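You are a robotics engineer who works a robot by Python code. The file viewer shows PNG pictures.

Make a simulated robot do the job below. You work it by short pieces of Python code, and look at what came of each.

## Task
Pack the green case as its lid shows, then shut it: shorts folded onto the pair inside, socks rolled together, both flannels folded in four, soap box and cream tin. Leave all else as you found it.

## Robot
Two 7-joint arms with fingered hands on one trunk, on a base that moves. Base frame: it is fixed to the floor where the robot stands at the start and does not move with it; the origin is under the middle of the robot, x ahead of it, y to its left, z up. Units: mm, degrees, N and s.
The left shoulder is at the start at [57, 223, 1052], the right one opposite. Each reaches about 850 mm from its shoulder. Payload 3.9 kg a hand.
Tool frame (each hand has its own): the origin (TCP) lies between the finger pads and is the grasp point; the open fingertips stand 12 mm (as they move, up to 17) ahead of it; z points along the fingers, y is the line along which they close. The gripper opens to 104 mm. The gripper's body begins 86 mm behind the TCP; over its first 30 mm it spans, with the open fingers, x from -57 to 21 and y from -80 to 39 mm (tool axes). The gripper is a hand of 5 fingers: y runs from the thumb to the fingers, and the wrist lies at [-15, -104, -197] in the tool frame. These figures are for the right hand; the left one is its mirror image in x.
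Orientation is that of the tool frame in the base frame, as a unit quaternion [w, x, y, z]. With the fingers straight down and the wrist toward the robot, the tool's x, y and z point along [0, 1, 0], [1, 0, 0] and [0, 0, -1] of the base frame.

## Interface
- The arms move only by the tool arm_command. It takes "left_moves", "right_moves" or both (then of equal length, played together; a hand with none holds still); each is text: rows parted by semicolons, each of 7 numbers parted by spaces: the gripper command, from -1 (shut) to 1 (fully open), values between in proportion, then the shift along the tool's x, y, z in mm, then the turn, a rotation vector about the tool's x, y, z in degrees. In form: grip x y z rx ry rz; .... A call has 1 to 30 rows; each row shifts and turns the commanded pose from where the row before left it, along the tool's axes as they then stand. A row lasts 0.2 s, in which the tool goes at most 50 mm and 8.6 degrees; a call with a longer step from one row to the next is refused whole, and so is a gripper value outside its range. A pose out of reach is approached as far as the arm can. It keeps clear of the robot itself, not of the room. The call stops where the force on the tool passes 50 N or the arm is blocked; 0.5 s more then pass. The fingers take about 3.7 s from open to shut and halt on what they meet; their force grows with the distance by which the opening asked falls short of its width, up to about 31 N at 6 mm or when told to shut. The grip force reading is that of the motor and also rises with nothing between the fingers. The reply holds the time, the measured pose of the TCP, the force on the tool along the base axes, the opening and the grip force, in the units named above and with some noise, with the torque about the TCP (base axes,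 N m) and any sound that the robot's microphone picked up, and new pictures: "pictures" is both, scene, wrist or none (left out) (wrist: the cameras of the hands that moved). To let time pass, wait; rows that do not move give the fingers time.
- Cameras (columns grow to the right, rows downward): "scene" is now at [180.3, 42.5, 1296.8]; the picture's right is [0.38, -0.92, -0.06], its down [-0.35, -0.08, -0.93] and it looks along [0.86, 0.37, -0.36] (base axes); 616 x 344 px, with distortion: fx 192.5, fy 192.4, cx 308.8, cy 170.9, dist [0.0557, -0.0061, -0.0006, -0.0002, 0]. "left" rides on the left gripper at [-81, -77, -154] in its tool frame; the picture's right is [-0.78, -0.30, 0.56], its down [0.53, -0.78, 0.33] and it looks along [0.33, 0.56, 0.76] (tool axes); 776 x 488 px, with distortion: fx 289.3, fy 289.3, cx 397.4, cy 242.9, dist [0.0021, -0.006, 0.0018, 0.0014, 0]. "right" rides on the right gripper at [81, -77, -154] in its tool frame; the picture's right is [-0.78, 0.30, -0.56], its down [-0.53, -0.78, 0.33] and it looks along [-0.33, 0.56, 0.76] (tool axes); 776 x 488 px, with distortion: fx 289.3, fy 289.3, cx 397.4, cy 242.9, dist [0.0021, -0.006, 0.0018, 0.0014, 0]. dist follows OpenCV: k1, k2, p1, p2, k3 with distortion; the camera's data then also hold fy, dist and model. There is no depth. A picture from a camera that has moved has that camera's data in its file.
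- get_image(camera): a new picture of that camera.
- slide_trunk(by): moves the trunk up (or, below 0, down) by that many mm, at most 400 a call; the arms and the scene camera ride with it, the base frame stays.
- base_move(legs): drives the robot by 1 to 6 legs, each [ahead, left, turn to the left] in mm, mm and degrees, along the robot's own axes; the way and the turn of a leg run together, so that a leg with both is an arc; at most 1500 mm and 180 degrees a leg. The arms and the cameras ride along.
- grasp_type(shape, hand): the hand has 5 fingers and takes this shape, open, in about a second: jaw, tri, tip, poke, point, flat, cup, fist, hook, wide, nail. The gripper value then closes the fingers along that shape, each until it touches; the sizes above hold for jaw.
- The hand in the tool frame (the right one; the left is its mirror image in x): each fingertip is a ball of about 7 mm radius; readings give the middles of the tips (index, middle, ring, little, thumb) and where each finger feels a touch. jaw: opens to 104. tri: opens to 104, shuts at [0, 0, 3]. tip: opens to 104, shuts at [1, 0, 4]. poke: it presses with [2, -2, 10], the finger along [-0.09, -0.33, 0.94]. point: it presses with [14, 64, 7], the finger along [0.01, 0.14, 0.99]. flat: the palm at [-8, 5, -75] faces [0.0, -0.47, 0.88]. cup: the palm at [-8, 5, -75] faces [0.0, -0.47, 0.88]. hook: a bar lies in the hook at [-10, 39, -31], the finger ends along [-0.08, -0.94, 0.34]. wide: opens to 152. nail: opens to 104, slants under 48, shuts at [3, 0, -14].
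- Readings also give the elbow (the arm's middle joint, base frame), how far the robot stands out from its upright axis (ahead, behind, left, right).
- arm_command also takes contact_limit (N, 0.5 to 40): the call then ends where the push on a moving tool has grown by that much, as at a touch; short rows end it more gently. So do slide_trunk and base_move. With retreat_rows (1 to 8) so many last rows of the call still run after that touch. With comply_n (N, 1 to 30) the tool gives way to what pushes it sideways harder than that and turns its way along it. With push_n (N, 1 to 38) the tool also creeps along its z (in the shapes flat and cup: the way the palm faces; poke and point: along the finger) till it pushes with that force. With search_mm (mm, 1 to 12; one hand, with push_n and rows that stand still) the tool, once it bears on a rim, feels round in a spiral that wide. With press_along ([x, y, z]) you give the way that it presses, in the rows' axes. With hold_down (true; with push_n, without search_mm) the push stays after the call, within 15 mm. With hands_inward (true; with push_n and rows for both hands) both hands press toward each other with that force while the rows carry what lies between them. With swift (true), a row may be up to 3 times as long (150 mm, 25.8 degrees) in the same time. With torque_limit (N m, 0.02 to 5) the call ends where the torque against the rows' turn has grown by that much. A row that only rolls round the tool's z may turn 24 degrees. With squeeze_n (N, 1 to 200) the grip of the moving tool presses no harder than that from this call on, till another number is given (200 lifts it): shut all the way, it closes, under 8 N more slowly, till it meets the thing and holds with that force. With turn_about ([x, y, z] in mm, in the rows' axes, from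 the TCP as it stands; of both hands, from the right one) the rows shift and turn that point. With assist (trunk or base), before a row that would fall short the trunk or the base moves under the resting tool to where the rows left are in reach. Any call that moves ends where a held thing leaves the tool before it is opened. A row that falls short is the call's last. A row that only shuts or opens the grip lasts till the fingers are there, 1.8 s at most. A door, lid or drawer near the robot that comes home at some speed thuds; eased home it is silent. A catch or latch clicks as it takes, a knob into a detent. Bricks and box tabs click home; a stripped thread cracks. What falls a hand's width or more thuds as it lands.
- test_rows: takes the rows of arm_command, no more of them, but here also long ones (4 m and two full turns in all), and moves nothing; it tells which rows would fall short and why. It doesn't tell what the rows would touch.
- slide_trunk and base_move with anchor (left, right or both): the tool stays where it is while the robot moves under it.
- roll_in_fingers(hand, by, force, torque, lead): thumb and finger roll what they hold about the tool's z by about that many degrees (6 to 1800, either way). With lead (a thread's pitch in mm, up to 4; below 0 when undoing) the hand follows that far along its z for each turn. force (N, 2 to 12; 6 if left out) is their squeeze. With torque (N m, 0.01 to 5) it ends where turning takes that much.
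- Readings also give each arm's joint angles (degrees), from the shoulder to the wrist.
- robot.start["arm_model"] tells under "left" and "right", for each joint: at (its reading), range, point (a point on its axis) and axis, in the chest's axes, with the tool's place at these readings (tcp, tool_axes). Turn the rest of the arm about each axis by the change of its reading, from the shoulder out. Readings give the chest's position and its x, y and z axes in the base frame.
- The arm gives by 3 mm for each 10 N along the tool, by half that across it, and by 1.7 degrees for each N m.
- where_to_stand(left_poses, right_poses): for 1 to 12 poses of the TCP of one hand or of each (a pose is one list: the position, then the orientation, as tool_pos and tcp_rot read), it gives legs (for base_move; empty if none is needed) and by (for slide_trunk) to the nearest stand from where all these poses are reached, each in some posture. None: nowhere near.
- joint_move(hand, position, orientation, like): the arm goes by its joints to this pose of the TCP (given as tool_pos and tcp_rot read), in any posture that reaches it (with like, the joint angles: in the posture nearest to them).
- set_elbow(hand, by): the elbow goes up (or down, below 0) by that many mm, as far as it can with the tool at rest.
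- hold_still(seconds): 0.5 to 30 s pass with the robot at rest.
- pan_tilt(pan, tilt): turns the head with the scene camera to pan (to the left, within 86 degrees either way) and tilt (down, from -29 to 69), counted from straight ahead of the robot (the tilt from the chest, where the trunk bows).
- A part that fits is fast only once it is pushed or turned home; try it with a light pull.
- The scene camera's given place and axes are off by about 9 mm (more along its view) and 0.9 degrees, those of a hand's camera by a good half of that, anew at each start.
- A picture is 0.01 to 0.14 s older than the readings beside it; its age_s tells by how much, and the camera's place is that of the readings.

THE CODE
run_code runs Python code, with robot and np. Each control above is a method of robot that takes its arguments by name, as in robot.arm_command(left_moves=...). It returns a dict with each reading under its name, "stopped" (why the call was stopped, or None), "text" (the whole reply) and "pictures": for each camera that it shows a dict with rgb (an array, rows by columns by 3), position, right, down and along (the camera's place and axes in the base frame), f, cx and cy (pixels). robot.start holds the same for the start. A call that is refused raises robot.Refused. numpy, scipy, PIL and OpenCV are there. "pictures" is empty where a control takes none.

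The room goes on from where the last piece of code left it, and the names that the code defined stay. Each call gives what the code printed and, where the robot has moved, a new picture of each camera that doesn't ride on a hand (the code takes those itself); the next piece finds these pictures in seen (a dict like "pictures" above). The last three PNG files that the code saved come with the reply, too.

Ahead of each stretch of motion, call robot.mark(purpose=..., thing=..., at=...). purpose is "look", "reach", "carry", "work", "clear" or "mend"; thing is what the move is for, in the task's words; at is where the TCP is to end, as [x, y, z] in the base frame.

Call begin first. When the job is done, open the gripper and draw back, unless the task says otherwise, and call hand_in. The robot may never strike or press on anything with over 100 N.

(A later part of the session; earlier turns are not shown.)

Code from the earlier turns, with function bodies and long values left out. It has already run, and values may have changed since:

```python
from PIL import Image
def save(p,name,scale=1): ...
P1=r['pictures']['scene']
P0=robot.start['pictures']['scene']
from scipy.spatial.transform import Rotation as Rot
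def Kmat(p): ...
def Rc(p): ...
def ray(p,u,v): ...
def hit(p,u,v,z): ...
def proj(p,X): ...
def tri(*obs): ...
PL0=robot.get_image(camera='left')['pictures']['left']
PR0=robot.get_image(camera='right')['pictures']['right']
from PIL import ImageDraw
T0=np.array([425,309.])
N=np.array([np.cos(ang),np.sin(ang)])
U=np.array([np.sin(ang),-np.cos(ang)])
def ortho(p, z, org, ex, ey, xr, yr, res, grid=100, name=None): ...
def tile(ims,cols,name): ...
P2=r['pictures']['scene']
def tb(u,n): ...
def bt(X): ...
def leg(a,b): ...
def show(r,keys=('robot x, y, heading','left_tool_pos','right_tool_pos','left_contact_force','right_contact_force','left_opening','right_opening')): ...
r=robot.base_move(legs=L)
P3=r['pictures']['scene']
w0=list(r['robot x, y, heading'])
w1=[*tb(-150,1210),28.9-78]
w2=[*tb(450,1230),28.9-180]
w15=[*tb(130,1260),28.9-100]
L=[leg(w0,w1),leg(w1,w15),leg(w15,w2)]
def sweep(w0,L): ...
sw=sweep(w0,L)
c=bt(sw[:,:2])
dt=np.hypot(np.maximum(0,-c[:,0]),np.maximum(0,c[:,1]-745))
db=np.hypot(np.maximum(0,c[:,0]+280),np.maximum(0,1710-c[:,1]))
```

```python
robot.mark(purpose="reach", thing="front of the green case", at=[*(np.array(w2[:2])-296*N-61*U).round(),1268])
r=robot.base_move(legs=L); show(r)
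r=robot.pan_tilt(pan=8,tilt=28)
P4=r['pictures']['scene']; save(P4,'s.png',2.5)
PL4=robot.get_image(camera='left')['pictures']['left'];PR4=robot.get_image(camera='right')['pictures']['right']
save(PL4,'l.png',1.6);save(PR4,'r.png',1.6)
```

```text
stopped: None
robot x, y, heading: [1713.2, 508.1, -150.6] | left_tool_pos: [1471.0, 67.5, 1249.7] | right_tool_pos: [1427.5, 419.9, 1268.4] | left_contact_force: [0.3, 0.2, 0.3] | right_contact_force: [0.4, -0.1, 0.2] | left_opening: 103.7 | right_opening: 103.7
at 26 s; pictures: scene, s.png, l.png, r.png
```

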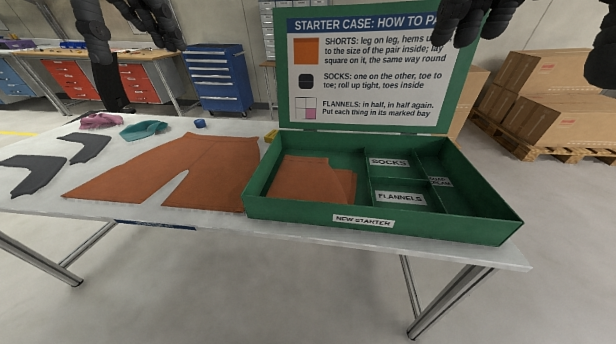

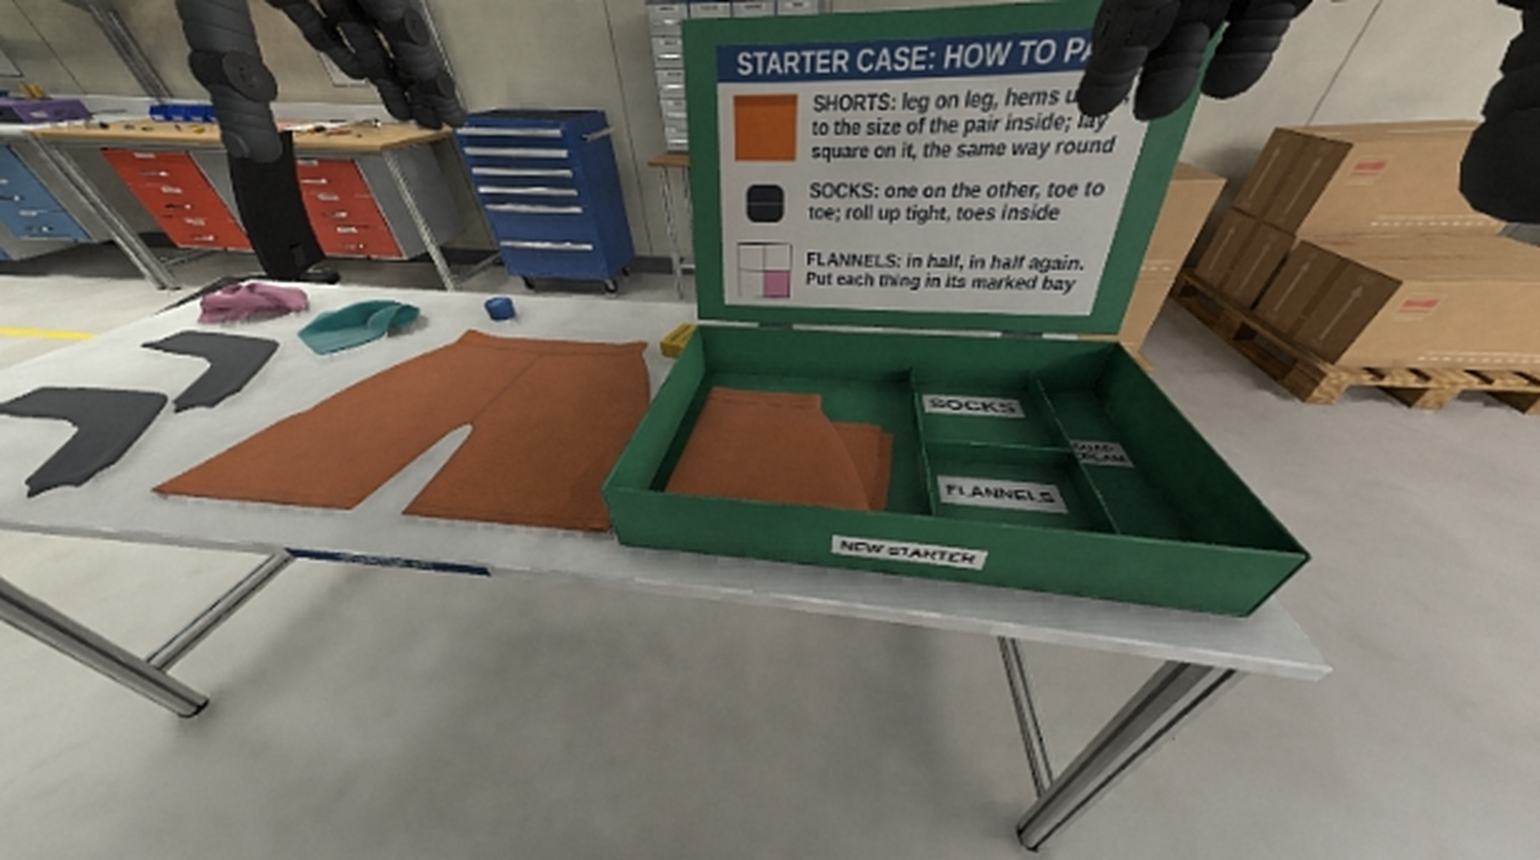

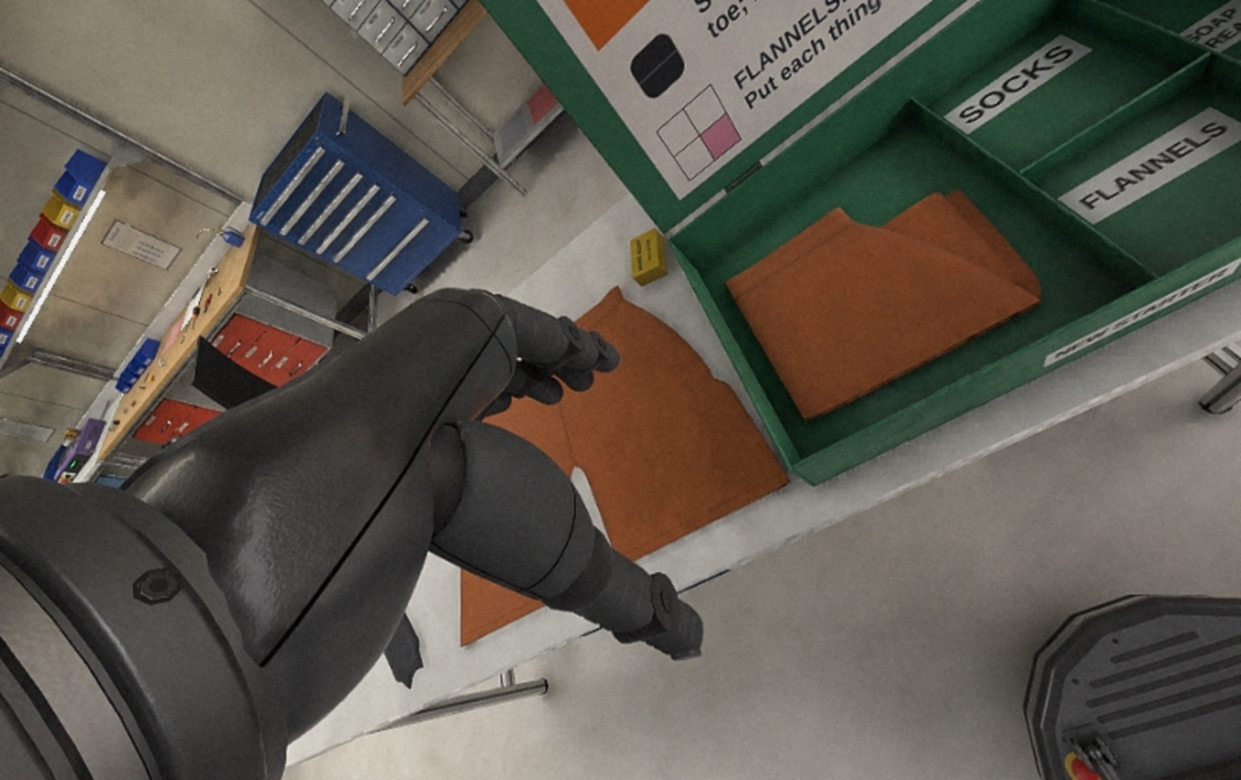

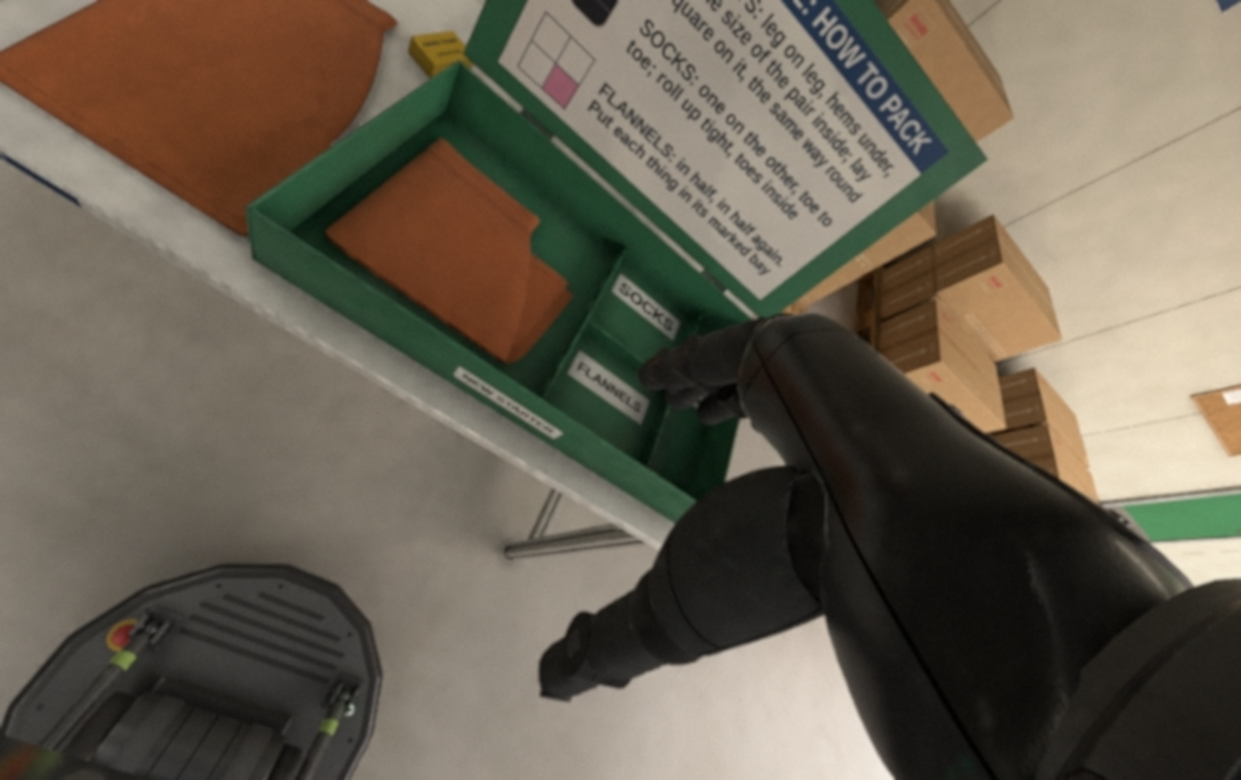

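```python
def top(p,z,ur,xr,res=1.0,grid=50,name=None):
    # view as the robot sees it: up = depth X from the front edge, right = -Y
    return ortho(p,z,F0,-EY,EX,(-ur[1],-ur[0]),xr,res,grid,name)
F0=tb(0,740); EX=-N; EY=U.copy()
tile([top(p,830,(-50,1450),(-80,800),1.25,100) for p in (P4,PL4,PR4)],1,'top.png')
def crop(p,box,scale,name=None,grid=20):
    im=Image.fromarray(p['rgb']).crop(box); im=im.resize((int(im.width*scale),int(im.height*scale)),Image.BICUBIC)
    if grid:
        d=ImageDraw.Draw(im,'RGBA')
        for x in range(int(np.ceil(box[0]/grid)*grid),box[2],grid):
            c=(x+.5-box[0])*scale; d.line([(c,0),(c,im.height)],fill=(0,255,255,50)); d.text((c+2,2),str(x),fill=(255,255,0,255))
        for y in range(int(np.ceil(box[1]/grid)*grid),box[3],grid):
            c=(y+.5-box[1])*scale; d.line([(0,c),(im.width,c)],fill=(0,255,255,50)); d.text((2,c+2),str(y),fill=(255,255,0,255))
    if name: im.save(name)
    return im
crop(PL4,(380,40,700,320),4.5,'c1.png')
crop(P4,(230,110,540,280),5,'c2.png')
```

```text
at 26 s; pictures: c1.png, c2.png
```

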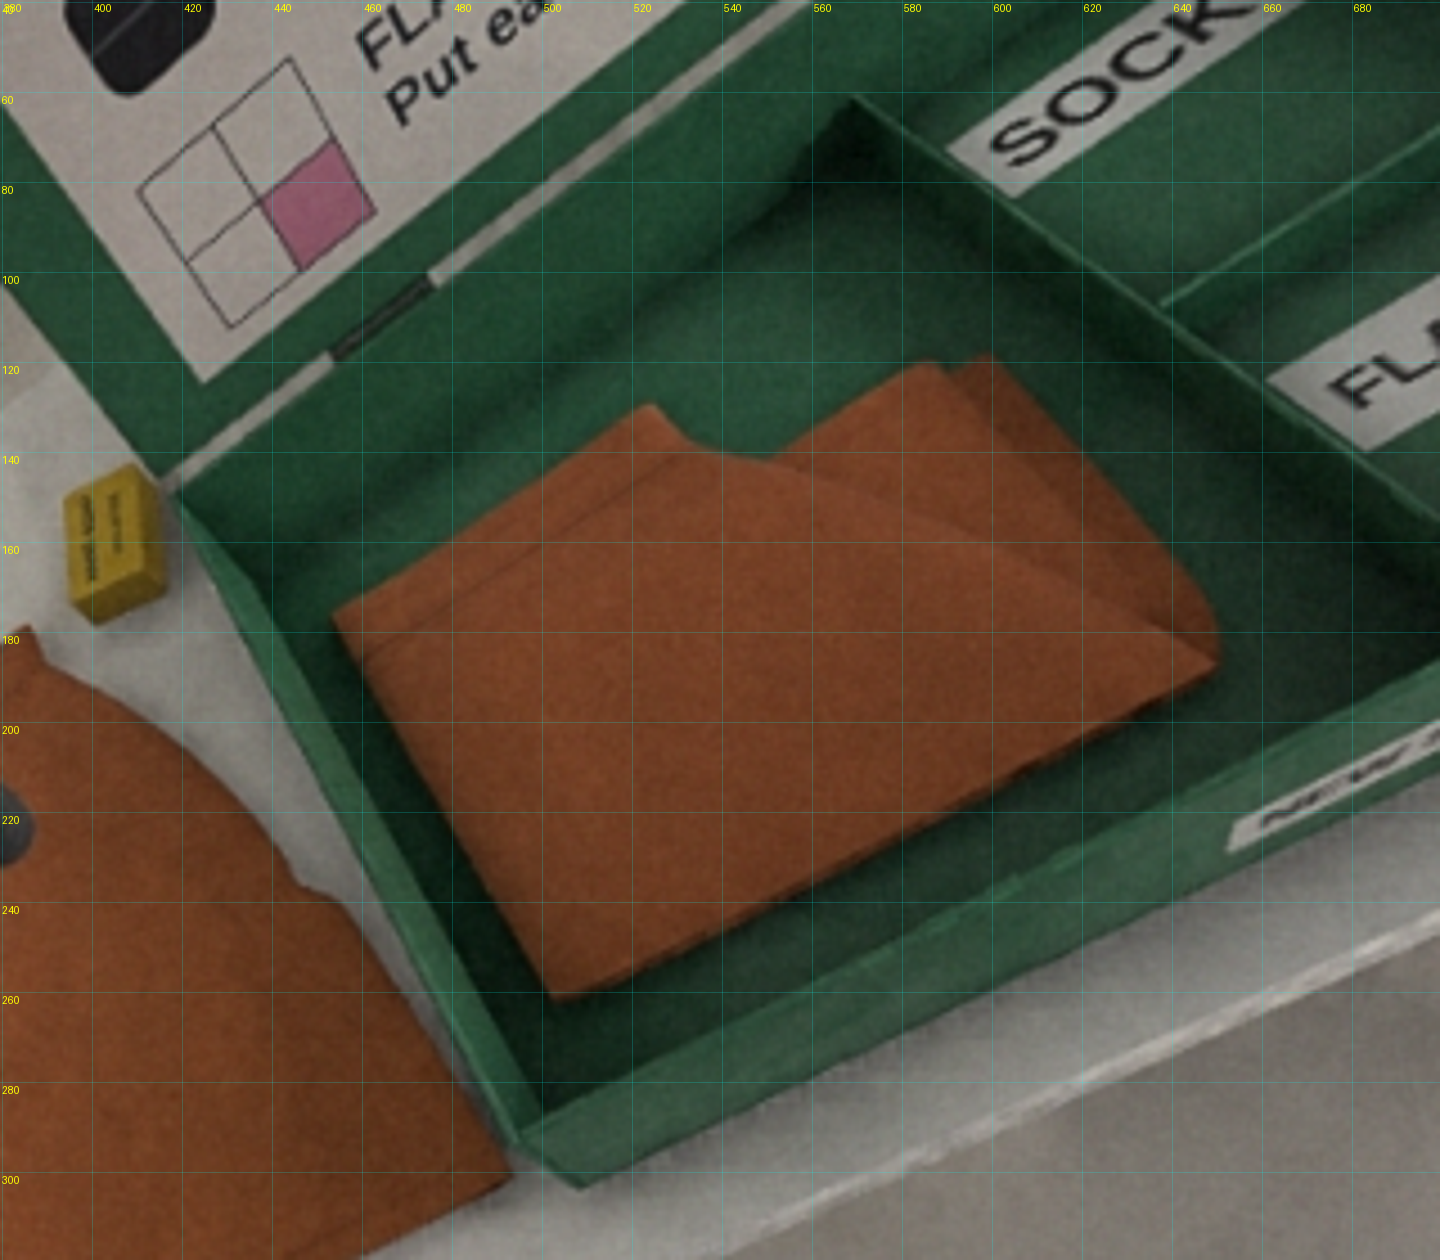

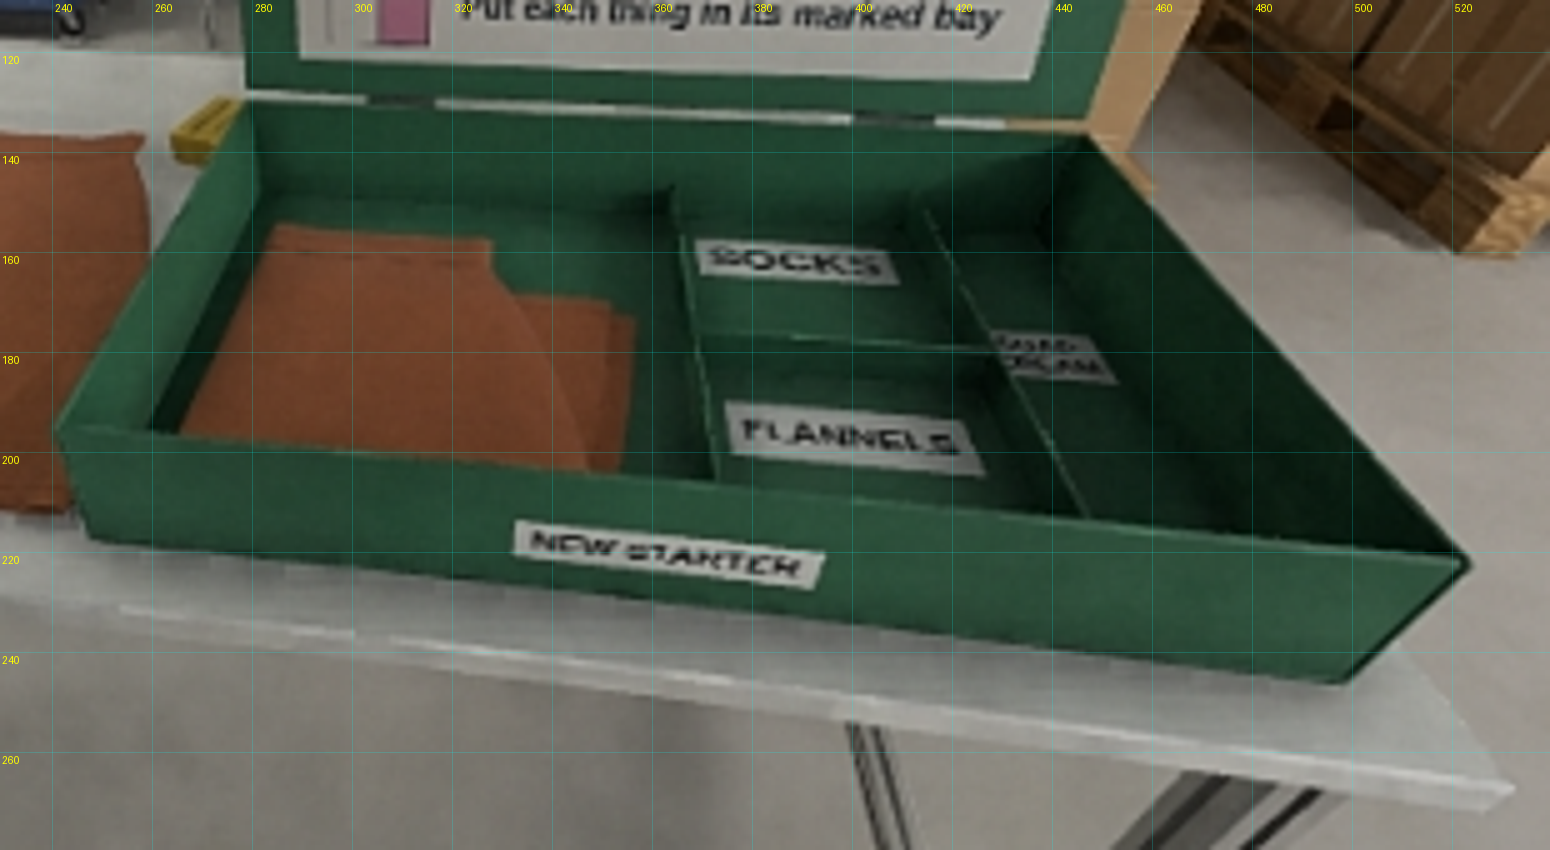

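View /workdir/runs/start0/top.png

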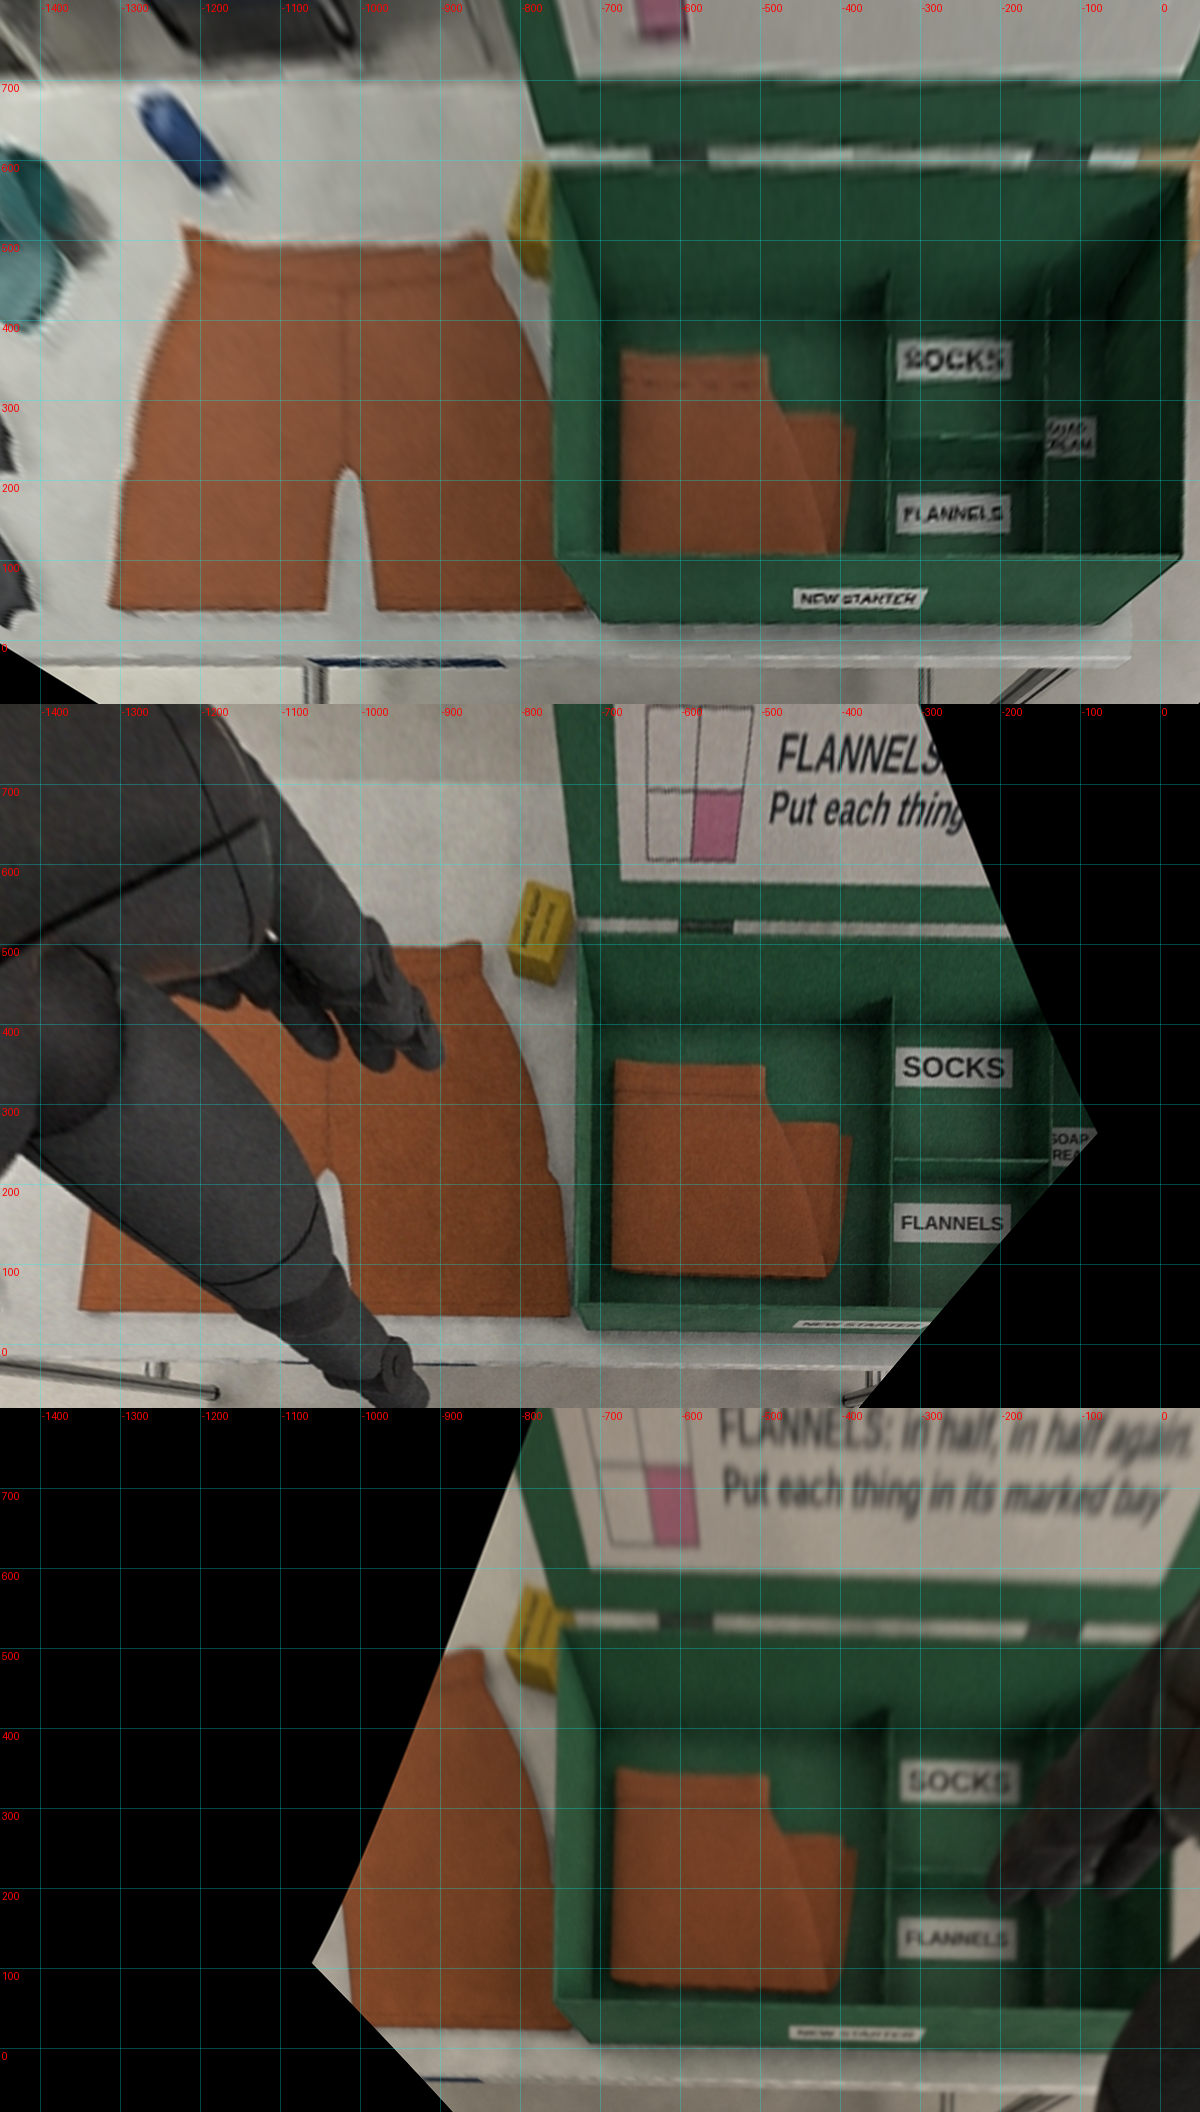

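```python
crop(PR4,(130,10,460,360),4.2,'c3.png')
crop(P4,(0,100,280,240),5.5,'c4.png')
crop(PL4,(560,0,776,200),6,'c5.png')
```

```text
at 26 s; pictures: c3.png, c4.png, c5.png
```

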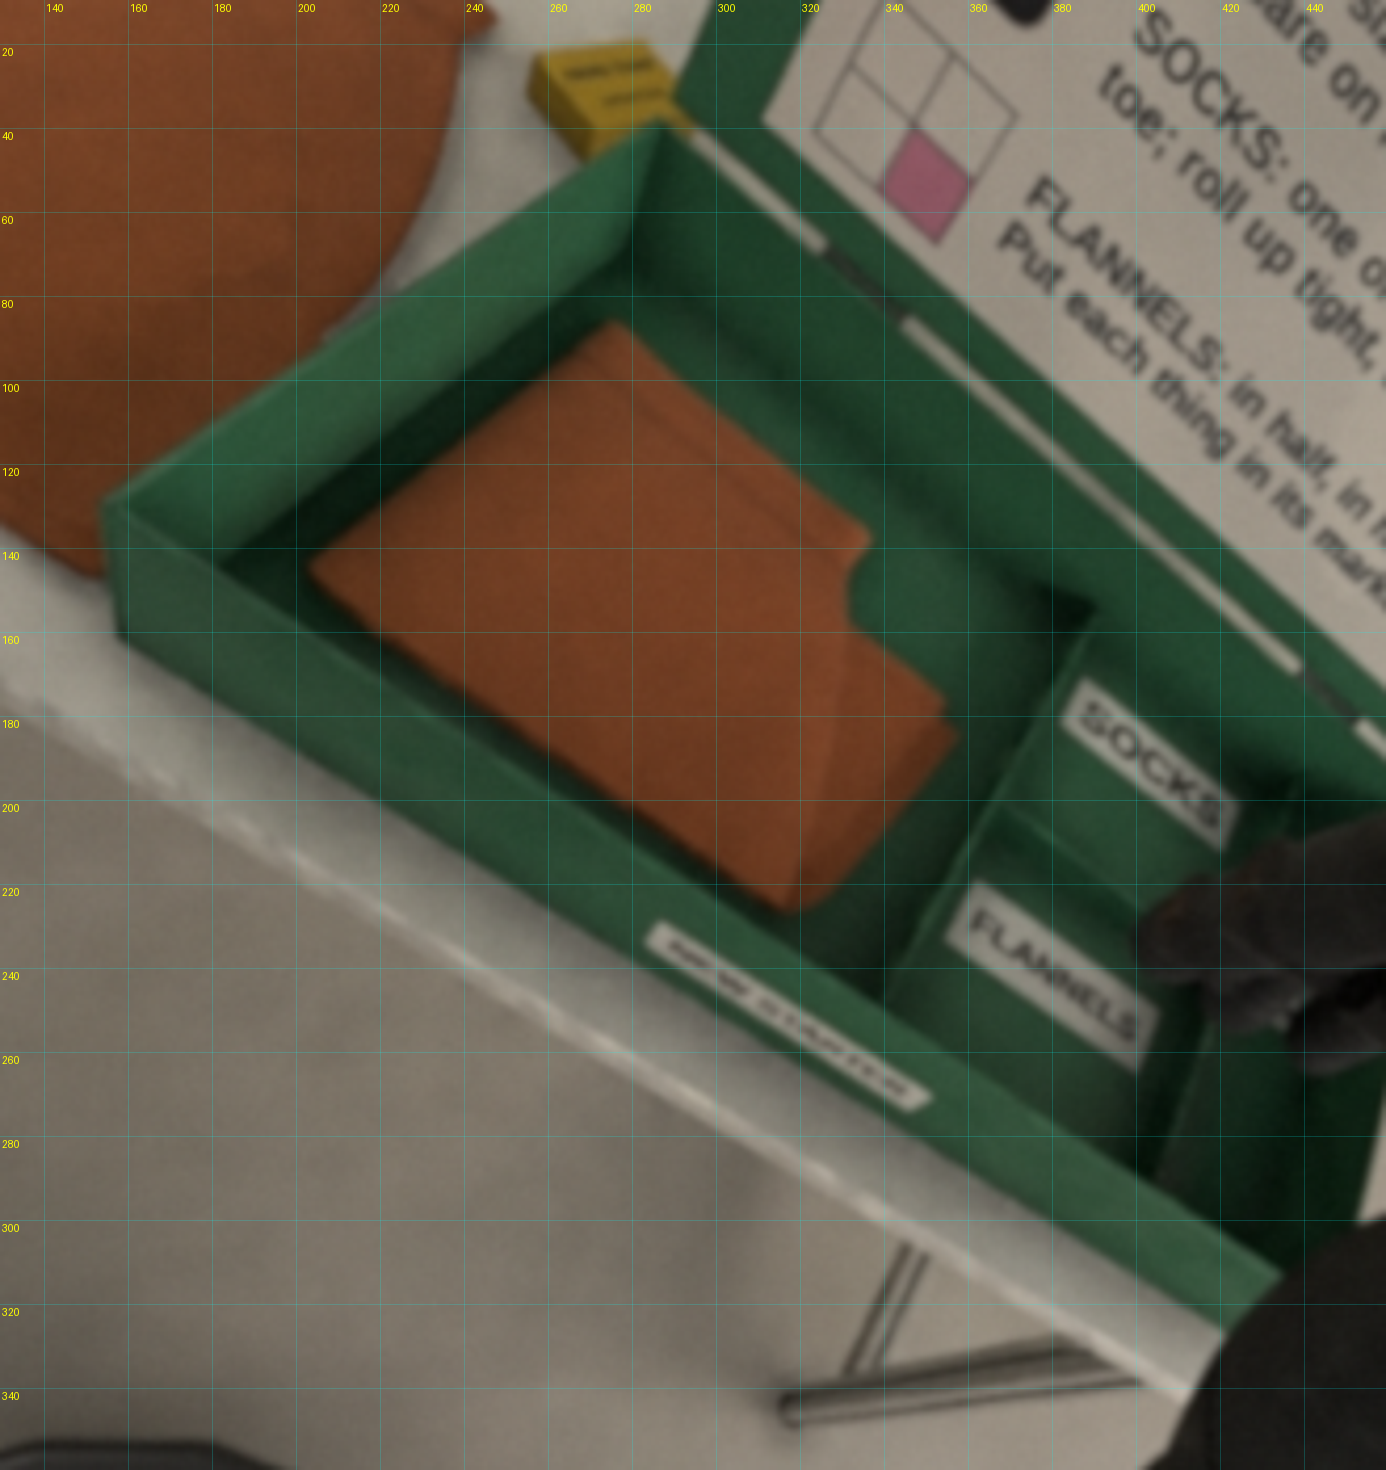

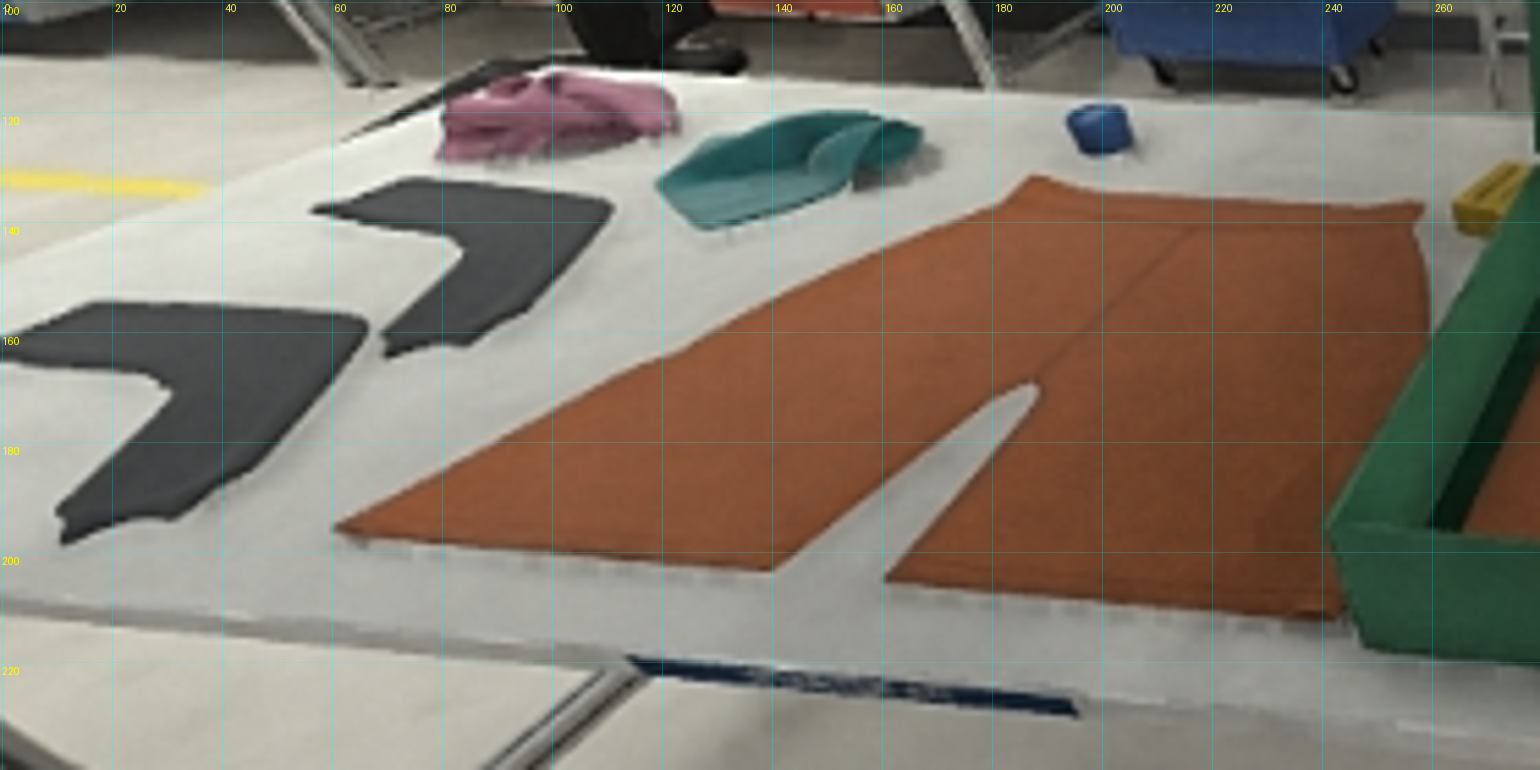

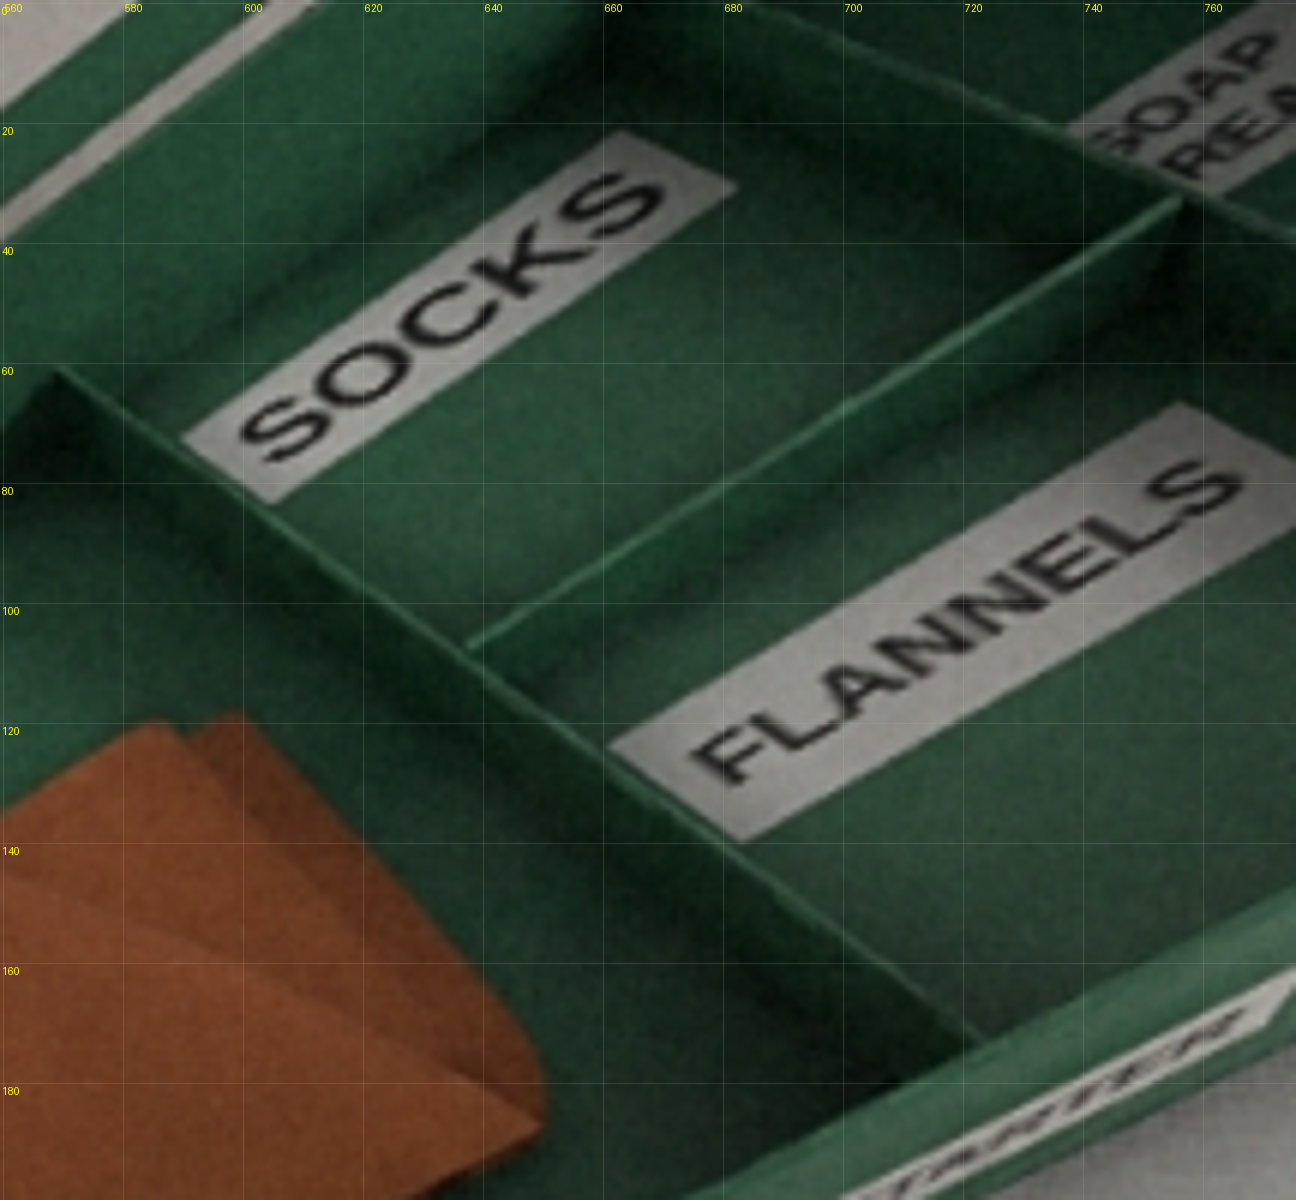

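```python
from scipy.optimize import least_squares
VIEWS={'P0':(P0,'scene'),'P1':(P1,'scene'),'P2':(P2,'scene'),'P3':(P3,'scene'),'P4':(P4,'scene'),'PL0':(PL0,'left'),'PL4':(PL4,'left'),'PR0':(PR0,'right'),'PR4':(PR4,'right')}
OBS=[]
def add(view,org,sc,d,sig=0.6):
    for k,(a,b) in d.items(): OBS.append((view,k,org[0]+a/sc-.5,org[1]+b/sc-.5,sig))
add('PL4',(380,40),4.5,dict(iWL=(333,615),iWR=(652,403),iFL=(555,1000),iFR=(1218,663),cFLb=(580,1190),cFLt=(515,1143),pBL=(203,383),kTL=(260,201),kTR=(333,140),kBR=(377,212),kBL=(303,271),gTR=(289,58),gBL=(231,328),nBL=(1227,853),nTL=(1233,825),h1=(332,358),h2=(430,280),sWR=(28,624),sHRo=(514,1178),cBLt=(172,492)))
add('PL4',(560,0),6,dict(soTL=(181,438),soTR=(621,129),soBR=(739,187),soBL=(271,506),fTL=(608,746),fTR=(1181,401),fBL=(742,843),dB=(57,371)))
add('PL4',(0,0),1.6,dict(sHLo=(462,646),sCr=(577,466)),1)
add('PR4',(130,10),4.2,dict(iWL=(613,320),iWR=(873,540),iFL=(308,568),iFR=(790,913),cFLb=(118,637),cFLt=(101,500),pBL=(761,119),kTL=(914,125),kTR=(974,183),kBR=(937,243),kBL=(878,189),gTR=(1017,117),gBL=(814,131),nBL=(643,940),nTL=(660,920),nTR=(933,1097),nBR=(912,1113),h1=(825,250),h2=(905,320),sWR=(499,18),soTL=(1084,677),soTR=(1241,803),soBR=(1225,852),soBL=(1060,719),fTL=(976,880),fTR=(1162,1012),fBR=(1141,1072),fBL=(944,937),dB=(1100,608),cBLt=(658,118)))
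add('PR4',(0,0),1.6,dict(pBR=(761,300),lidTR=(987,158)),1)
add('P4',(230,110),5,dict(iWL=(274,224),iWR=(492,241),cFLb=(90,539),cFLt=(58,427),cBLt=(248,99),pBL=(299,59),pBR=(1030,80),kBL=(377,43),kBR=(430,45),nTL=(515,520),nBL=(512,554),nTR=(826,553),nBR=(814,590),h1=(367,100),h2=(437,104),soTL=(695,238),soTR=(882,251),soBR=(901,285),soBL=(701,272),fTL=(724,401),fTR=(965,420),fBR=(987,476),fBL=(732,453),sWR=(145,133),dB=(672,186)),0.5)
add('P4',(0,100),5.5,dict(sHLo=(331,528),sCr=(1033,383)),0.5)
add('P4',(0,0),2.5,dict(lidTL=(682,20)),1)
add('P0',(0,0),2,dict(tBR=(524,608),cBRb=(561,450),cBLb=(871,414),lidTL=(989,156),sHLo=(977,325),sCr=(935,358)),1)
add('PL0',(0,0),1.5,dict(tBR=(760,534),cBRb=(615,390),cBLb=(838,55),lidTR=(336,248)),1)
add('PR0',(0,0),1.5,dict(tBR=(133,260),cBRb=(233,80),cBLb=(616,219),lidTL=(852,67),sHLo=(758,181),sCr=(704,196)),1)
add('P1',(0,0),2.5,dict(cBLb=(531,418)),1)
add('P2',(0,0),1,dict(tBR=(414.5,197),cBRb=(466.5,142.5)),1)
CAL={c:np.zeros(6) for c in ('scene','left','right')}
def fix(p,cam,cal=None):
    e=(cal or CAL)[cam]; R=Rc(p); R2=R@Rot.from_rotvec(np.radians(e[:3])).as_matrix()
    q=dict(p); q['position']=np.array(p['position'])+R@e[3:]; q['right'],q['down'],q['along']=R2.T; return q
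def Wf(X):
    X=np.array(X,float); d=X[...,:2]-F0; return np.concatenate([np.stack([d@EX,d@EY],-1),X[...,2:3]],-1)
def Bf(w):
    w=np.array(w,float); return np.concatenate([F0+w[...,0:1]*EX+w[...,1:2]*EY,w[...,2:3]],-1)
def BA(extra=None,verbose=True):
    names=sorted({o[1] for o in OBS if sum(q[1]==o[1] for q in OBS)>1}); ix={n:i for i,n in enumerate(names)}
    X0=np.array([tri(*[(fix(*VIEWS[o[0]]),o[2],o[3]) for o in OBS if o[1]==n])[0] for n in names])
    by={v:[o for o in OBS if o[0]==v and o[1] in ix] for v in VIEWS}
    def un(x): return {c:x[6*i:6*i+6] for i,c in enumerate(('scene','left','right'))},x[18:].reshape(-1,3)
    def f(x):
        cal,X=un(x); out=[cal['scene']/np.array([.55]*3+[4,4,7]),cal['left']/np.array([.3]*3+[2.5,2.5,4]),cal['right']/np.array([.3]*3+[2.5,2.5,4])]
        for v,os in by.items():
            if not os: continue
            uv=proj(fix(*VIEWS[v],cal),X[[ix[o[1]] for o in os]]); out.append(((uv-np.array([o[2:4] for o in os]))/np.array([o[4] for o in os])[:,None]).ravel())
        if extra: out.append(extra({n:X[ix[n]] for n in names}))
        return np.concatenate(out)
    s=least_squares(f,np.r_[CAL['scene'],CAL['left'],CAL['right'],X0.ravel()],loss='soft_l1',x_scale='jac')
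    cal,X=un(s.x); CAL.update(cal); PT={n:X[ix[n]] for n in names}
    if verbose:
        print({k:np.round(v,2).tolist() for k,v in cal.items()},'rms',np.sqrt(np.mean(s.fun**2)))
        for v,os in by.items():
            for o in os:
                e=proj(fix(*VIEWS[v]),PT[o[1]])[0]-o[2:4]
                if np.linalg.norm(e)>2.5*o[4]: print('out',v,o[1],e)
    return PT
def flat(P):
    a=np.array([P[k][2] for k in 'soTL soTR soBR soBL fTL fTR fBR fBL'.split()]); b=np.array([P[k][2] for k in 'tBR cBRb cBLb cFLb'.split()])
    return np.r_[(a-a.mean())/0.7,(b-b.mean())/1,(a.mean()-b.mean()-3)/2]
PT=BA(flat)
for k,v in PT.items(): print(k,Wf(v))
```

```text
{'scene': [-0.7, 0.38, 0.41, -6.75, 2.03, -23.53], 'left': [-0.06, 0.07, -0.12, 1.45, -0.02, 0.01], 'right': [0.34, 0.05, -0.31, 2.53, -0.78, 12.2]} rms 0.5341188160608267
cBLb [429.3 714.6 801.4]
cBLt [433.9 713.5 899.6]
cBRb [421.6  38.9 801.3]
cFLb [ 24.9 718.  801.4]
cFLt [ 24.9 717.4 899.3]
dB [427.8 337.  834.8]
fBL [139.1 319.3 805.1]
fBR [138.3 165.9 805. ]
fTL [188.9 318.5 805. ]
fTR [188.1 165.3 804.9]
gBL [449.  639.1 950. ]
gTR [ 478.3  552.  1024.4]
h1 [440.2 605.5 900.2]
h2 [441.8 545.6 899. ]
iFL [100.7 684.5 816.3]
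iFR [ 95.4 404.7 801.7]
iWL [364.8 680.3 816.4]
iWR [361.7 488.2 811.1]
kBL [448.5 595.6 949.7]
kBR [448.1 552.5 949.5]
kTL [461.7 595.3 987.7]
kTR [465.1 553.1 984.8]
lidTL [ 542.1  711.9 1301.4]
lidTR [ 526.7   37.8 1302.2]
nBL [ 19.7 459.9 832.8]
nBR [ 17.3 298.2 830.5]
nTL [ 20.7 459.9 859. ]
nTR [ 14.5 301.2 865.2]
pBL [448.8 666.8 933.3]
pBR [433.2  87.6 938.1]
sCr [ 231.7 1052.   806. ]
sHLo [  46.3 1369.4  810.1]
sWR [518.9 853.2 813.4]
soBL [342.  317.6 805.1]
soBR [340.9 164.4 804.9]
soTL [392.1 316.4 805.1]
soTR [390.9 164.3 805. ]
tBR [732.   -6.4 801.1]
at 26 s; pictures: none, as the robot has not moved
```

```python
# refine the work frame on the case front
d=(PT['cFLb'][:2]-PT['cBLb'][:2]); d2=PT['cBLb'][:2]-PT['cBRb'][:2]
print('angles',np.degrees(np.arctan2(*d[::-1])),np.degrees(np.arctan2(*d2[::-1]))+90)
ang=np.arctan2(d2[1],d2[0])+np.pi/2
N=np.array([np.cos(ang),np.sin(ang)]); U=np.array([np.sin(ang),-np.cos(ang)]); EX=-N; EY=U.copy(); HD=np.degrees(ang)-180
RW=np.array([[EX[0],EY[0],0],[EX[1],EY[1],0],[0,0,1.]])
print(HD,np.linalg.det(RW))
for k in ['cFLb','cBLb','cBRb','tBR','sCr','iFL','iWL']: print(k,Wf(PT[k]))
AM=robot.start['arm_model']
def rotm(a,t):
    a=np.array(a)/np.linalg.norm(a);K=np.array([[0,-a[2],a[1]],[a[2],0,-a[0]],[-a[1],a[0],0]]);return np.eye(3)+np.sin(t)*K+(1-np.cos(t))*K@K
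def fk(h,q):
    m=AM[h];R=np.eye(3);t=np.zeros(3);pts=[];axs=[]
    for i in range(7):
        p=np.array(m['point'][i]);pts.append(R@p+t);axs.append(R@np.array(m['axis'][i]))
        Ri=rotm(m['axis'][i],np.radians(q[i]-m['at'][i]));t=t+R@(p-Ri@p);R=R@Ri
    return R@np.array(m['tcp'])+t,R@np.array(m['tool_axes']).T,np.array(pts),np.array(axs)
for h in ('left','right'):
    for q in ([0,0,0,0,0,0,0],[90,0,0,0,0,0,0],[0,0,0,90,0,0,0]):
        p,R,pts,ax=fk(h,q);print(h,q,p,pts[[1,3,5,6]].round().tolist())
def q2R(q): return Rot.from_quat([q[1],q[2],q[3],q[0]]).as_matrix()
def R2q(R): x=Rot.from_matrix(R).as_quat(); return [float(x[3]),float(x[0]),float(x[1]),float(x[2])]
DOWN=np.array([[0,1,0],[1,0,0],[0,0,-1.]]).T
def ori(yaw=0,pitch=0,roll=0):
    # work-frame orientation: yaw to the left; pitch>0 leans the fingers forward; roll>0 leans the fingers to the left
    return Rot.from_euler('ZYX',[yaw,-pitch,roll],degrees=True).as_matrix()@DOWN
def pose(w,R): return [float(v) for v in Bf(w)]+R2q(RW@R)
import time
for nm,Lp,Rp in [('L far',[([500,1240,812],ori(-20)),([500,860,815],ori(-20))],[([70,1350,812],ori(45)),([70,760,815],ori(0))]),
                 ('R far',[([70,1350,812],ori(0)),([70,760,815],ori(-45))],[([500,1240,812],ori(20)),([500,860,815],ori(0))]),
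                 ('tin',[([600,1190,825],ori(0))],[])]:
    t=time.time()
    kw={}
    if Lp: kw['left_poses']=[pose(*a) for a in Lp]
    if Rp: kw['right_poses']=[pose(*a) for a in Rp]
    a=robot.where_to_stand(**kw); print(nm,a['text'],time.time()-t)
print(Wf([*r['robot x, y, heading'][:2],0]))
```

```text
angles 28.41066440592311 28.250390475761897
-151.7496095242381 1.0
cFLb [ 16.8 718.3 801.4]
cBLb [421.1 719.4 801.4]
cBRb [421.1  43.6 801.3]
tBR [732.    1.9 801.1]
sCr [ 219.7 1054.5  806. ]
iFL [ 93.  685.5 816.3]
iWL [357.  684.4 816.4]
left [0, 0, 0, 0, 0, 0, 0] [   4.5  207.9 -849.7] [[39.0, 222.0, 1.0], [60.0, 222.0, -327.0], [40.0, 223.0, -629.0], [40.0, 223.0, -684.0]]
left [90, 0, 0, 0, 0, 0, 0] [889.6 207.3 -33.9] [[39.0, 222.0, 1.0], [367.0, 222.0, 21.0], [669.0, 222.0, 1.0], [724.0, 222.0, 1.0]]
left [0, 0, 0, 90, 0, 0, 0] [ 582.4  207.5 -381.8] [[39.0, 222.0, 1.0], [60.0, 222.0, -327.0], [362.0, 222.0, -347.0], [417.0, 222.0, -347.0]]
right [0, 0, 0, 0, 0, 0, 0] [   4.4 -208.1 -850.1] [[39.0, -224.0, 0.0], [59.0, -224.0, -327.0], [40.0, -223.0, -630.0], [40.0, -223.0, -685.0]]
right [90, 0, 0, 0, 0, 0, 0] [ 889.8 -208.7  -34.5] [[39.0, -224.0, 0.0], [367.0, -224.0, 21.0], [669.0, -224.0, 1.0], [724.0, -224.0, 1.0]]
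right [0, 0, 0, 90, 0, 0, 0] [ 582.4 -208.5 -382.3] [[39.0, -224.0, 0.0], [59.0, -224.0, -327.0], [362.0, -224.0, -347.0], [417.0, -224.0, -347.0]]
L far legs: None
by: None 0.1575145721435547
R far legs: None
by: None 0.15471386909484863
tin legs: [[375.0, 525.0, 0.0], [0.0, 0.0, -15.0]]
by: 0.0 0.16450715065002441
[-489.   442.7    0. ]
at 26 s; pictures: scene
```

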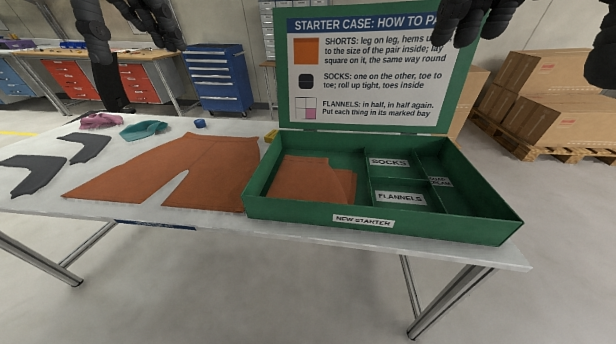

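```python
S=r
def basew(s=None):
    s=s or S; b=s['robot x, y, heading']; w=Wf([b[0],b[1],0]); return np.array([w[0],w[1],(b[2]-HD+180)%360-180])
def stand_from(a):
    if a['legs'] is None: return None
    p=np.array(S['robot x, y, heading'],float)
    if len(a['legs']): p=sweep(p,a['legs'])[-1]
    w=Wf([p[0],p[1],0]); return np.array([w[0],w[1],(p[2]-HD+180)%360-180,a['by']])
for x in (400,600,700,800,1000):
    a=robot.where_to_stand(left_poses=[pose([x,1190,825],ori(0))]); print(x,stand_from(a))
for z in (700,600,500,400):
    a=robot.where_to_stand(left_poses=[pose([-200,1190,z],ori(0))]); print('z',z,stand_from(a))
a=robot.test_rows(left_moves='1 0 0 300 0 0 0; 1 0 100 100 0 0 0;1 0 300 0 0 0 0',right_moves='1 0 0 300 0 0 0; 1 -200 0 100 0 0 0; 1 0 0 0 0 0 0'); print(a)
```

```text
400 [-195.1  748.7    1.1    0. ]
600 [-124.7  975.2  -13.9    0. ]
700 [-49.7 976.7 -28.9 200. ]
800 None
1000 None
z 700 [-490.6  517.7    1.1    0. ]
z 600 [-490.6  517.7    1.1 -100. ]
z 500 [-492.1  592.7    1.1 -100. ]
z 400 [-417.1  594.2    1.1 -100. ]
{'stopped': None, 'text': "left hand would fall short: row 3 (row 3: the arm is stretched; short by 38.0 mm and 0.0 degrees; the last pose is in reach with the trunk moved by -100.0 mm; with assist the robot looks for a place from which the rows are in reach)\nright hand would fall short: row 1, 2, 3 (row 1: the arm would meet the robot's body; short by 181.0 mm and 0.0 degrees; the last pose is in reach with the trunk moved by 150.0 mm; with assist the robot looks for a place from which the rows are in reach)\nleft fingertips at the last pose, as now bent (base frame): [[1067.0, -149.0, 848.0], [1075.0, -164.0, 847.0], [1082.0, -179.0, 851.0], [1092.0, -191.0, 870.0], [1172.0, -97.0, 849.0]]\nright fingertips at the last pose,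 as now bent (base frame): [[1283.0, 562.0, 866.0], [1273.0, 576.0, 865.0], [1265.0, 591.0, 869.0], [1260.0, 605.0, 888.0], [1382.0, 624.0, 867.0]]", 'left hand would fall short': 'row 3 (row 3: the arm is stretched; short by 38.0 mm and 0.0 degrees; the last pose is in reach with the trunk moved by -100.0 mm; with assist the robot looks for a place from which the rows are in reach)', 'right hand would fall short': "row 1, 2, 3 (row 1: the arm would meet the robot's body; short by 181.0 mm and 0.0 degrees; the last pose is in reach with the trunk moved by 150.0 mm; with assist the robot looks for a place from which the rows are in reach)", 'left fingertips at the last pose, as now bent (base frame)': [[1067.0, -149.0, 848.0], [1075.0, -164.0, 847.0], [1082.0, -179.0, 851.0], [1092.0, -191.0, 870.0], [1172.0, -97.0, 849.0]], 'right fingertips at the last pose, as now bent (base frame)': [[1283.0, 562.0, 866.0], [1273.0, 576.0, 865.0], [1265.0, 591.0, 869.0], [1260.0, 605.0, 888.0], [1382.0, 624.0, 867.0]], 'pictures': {}}
at 26 s; pictures: scene
```

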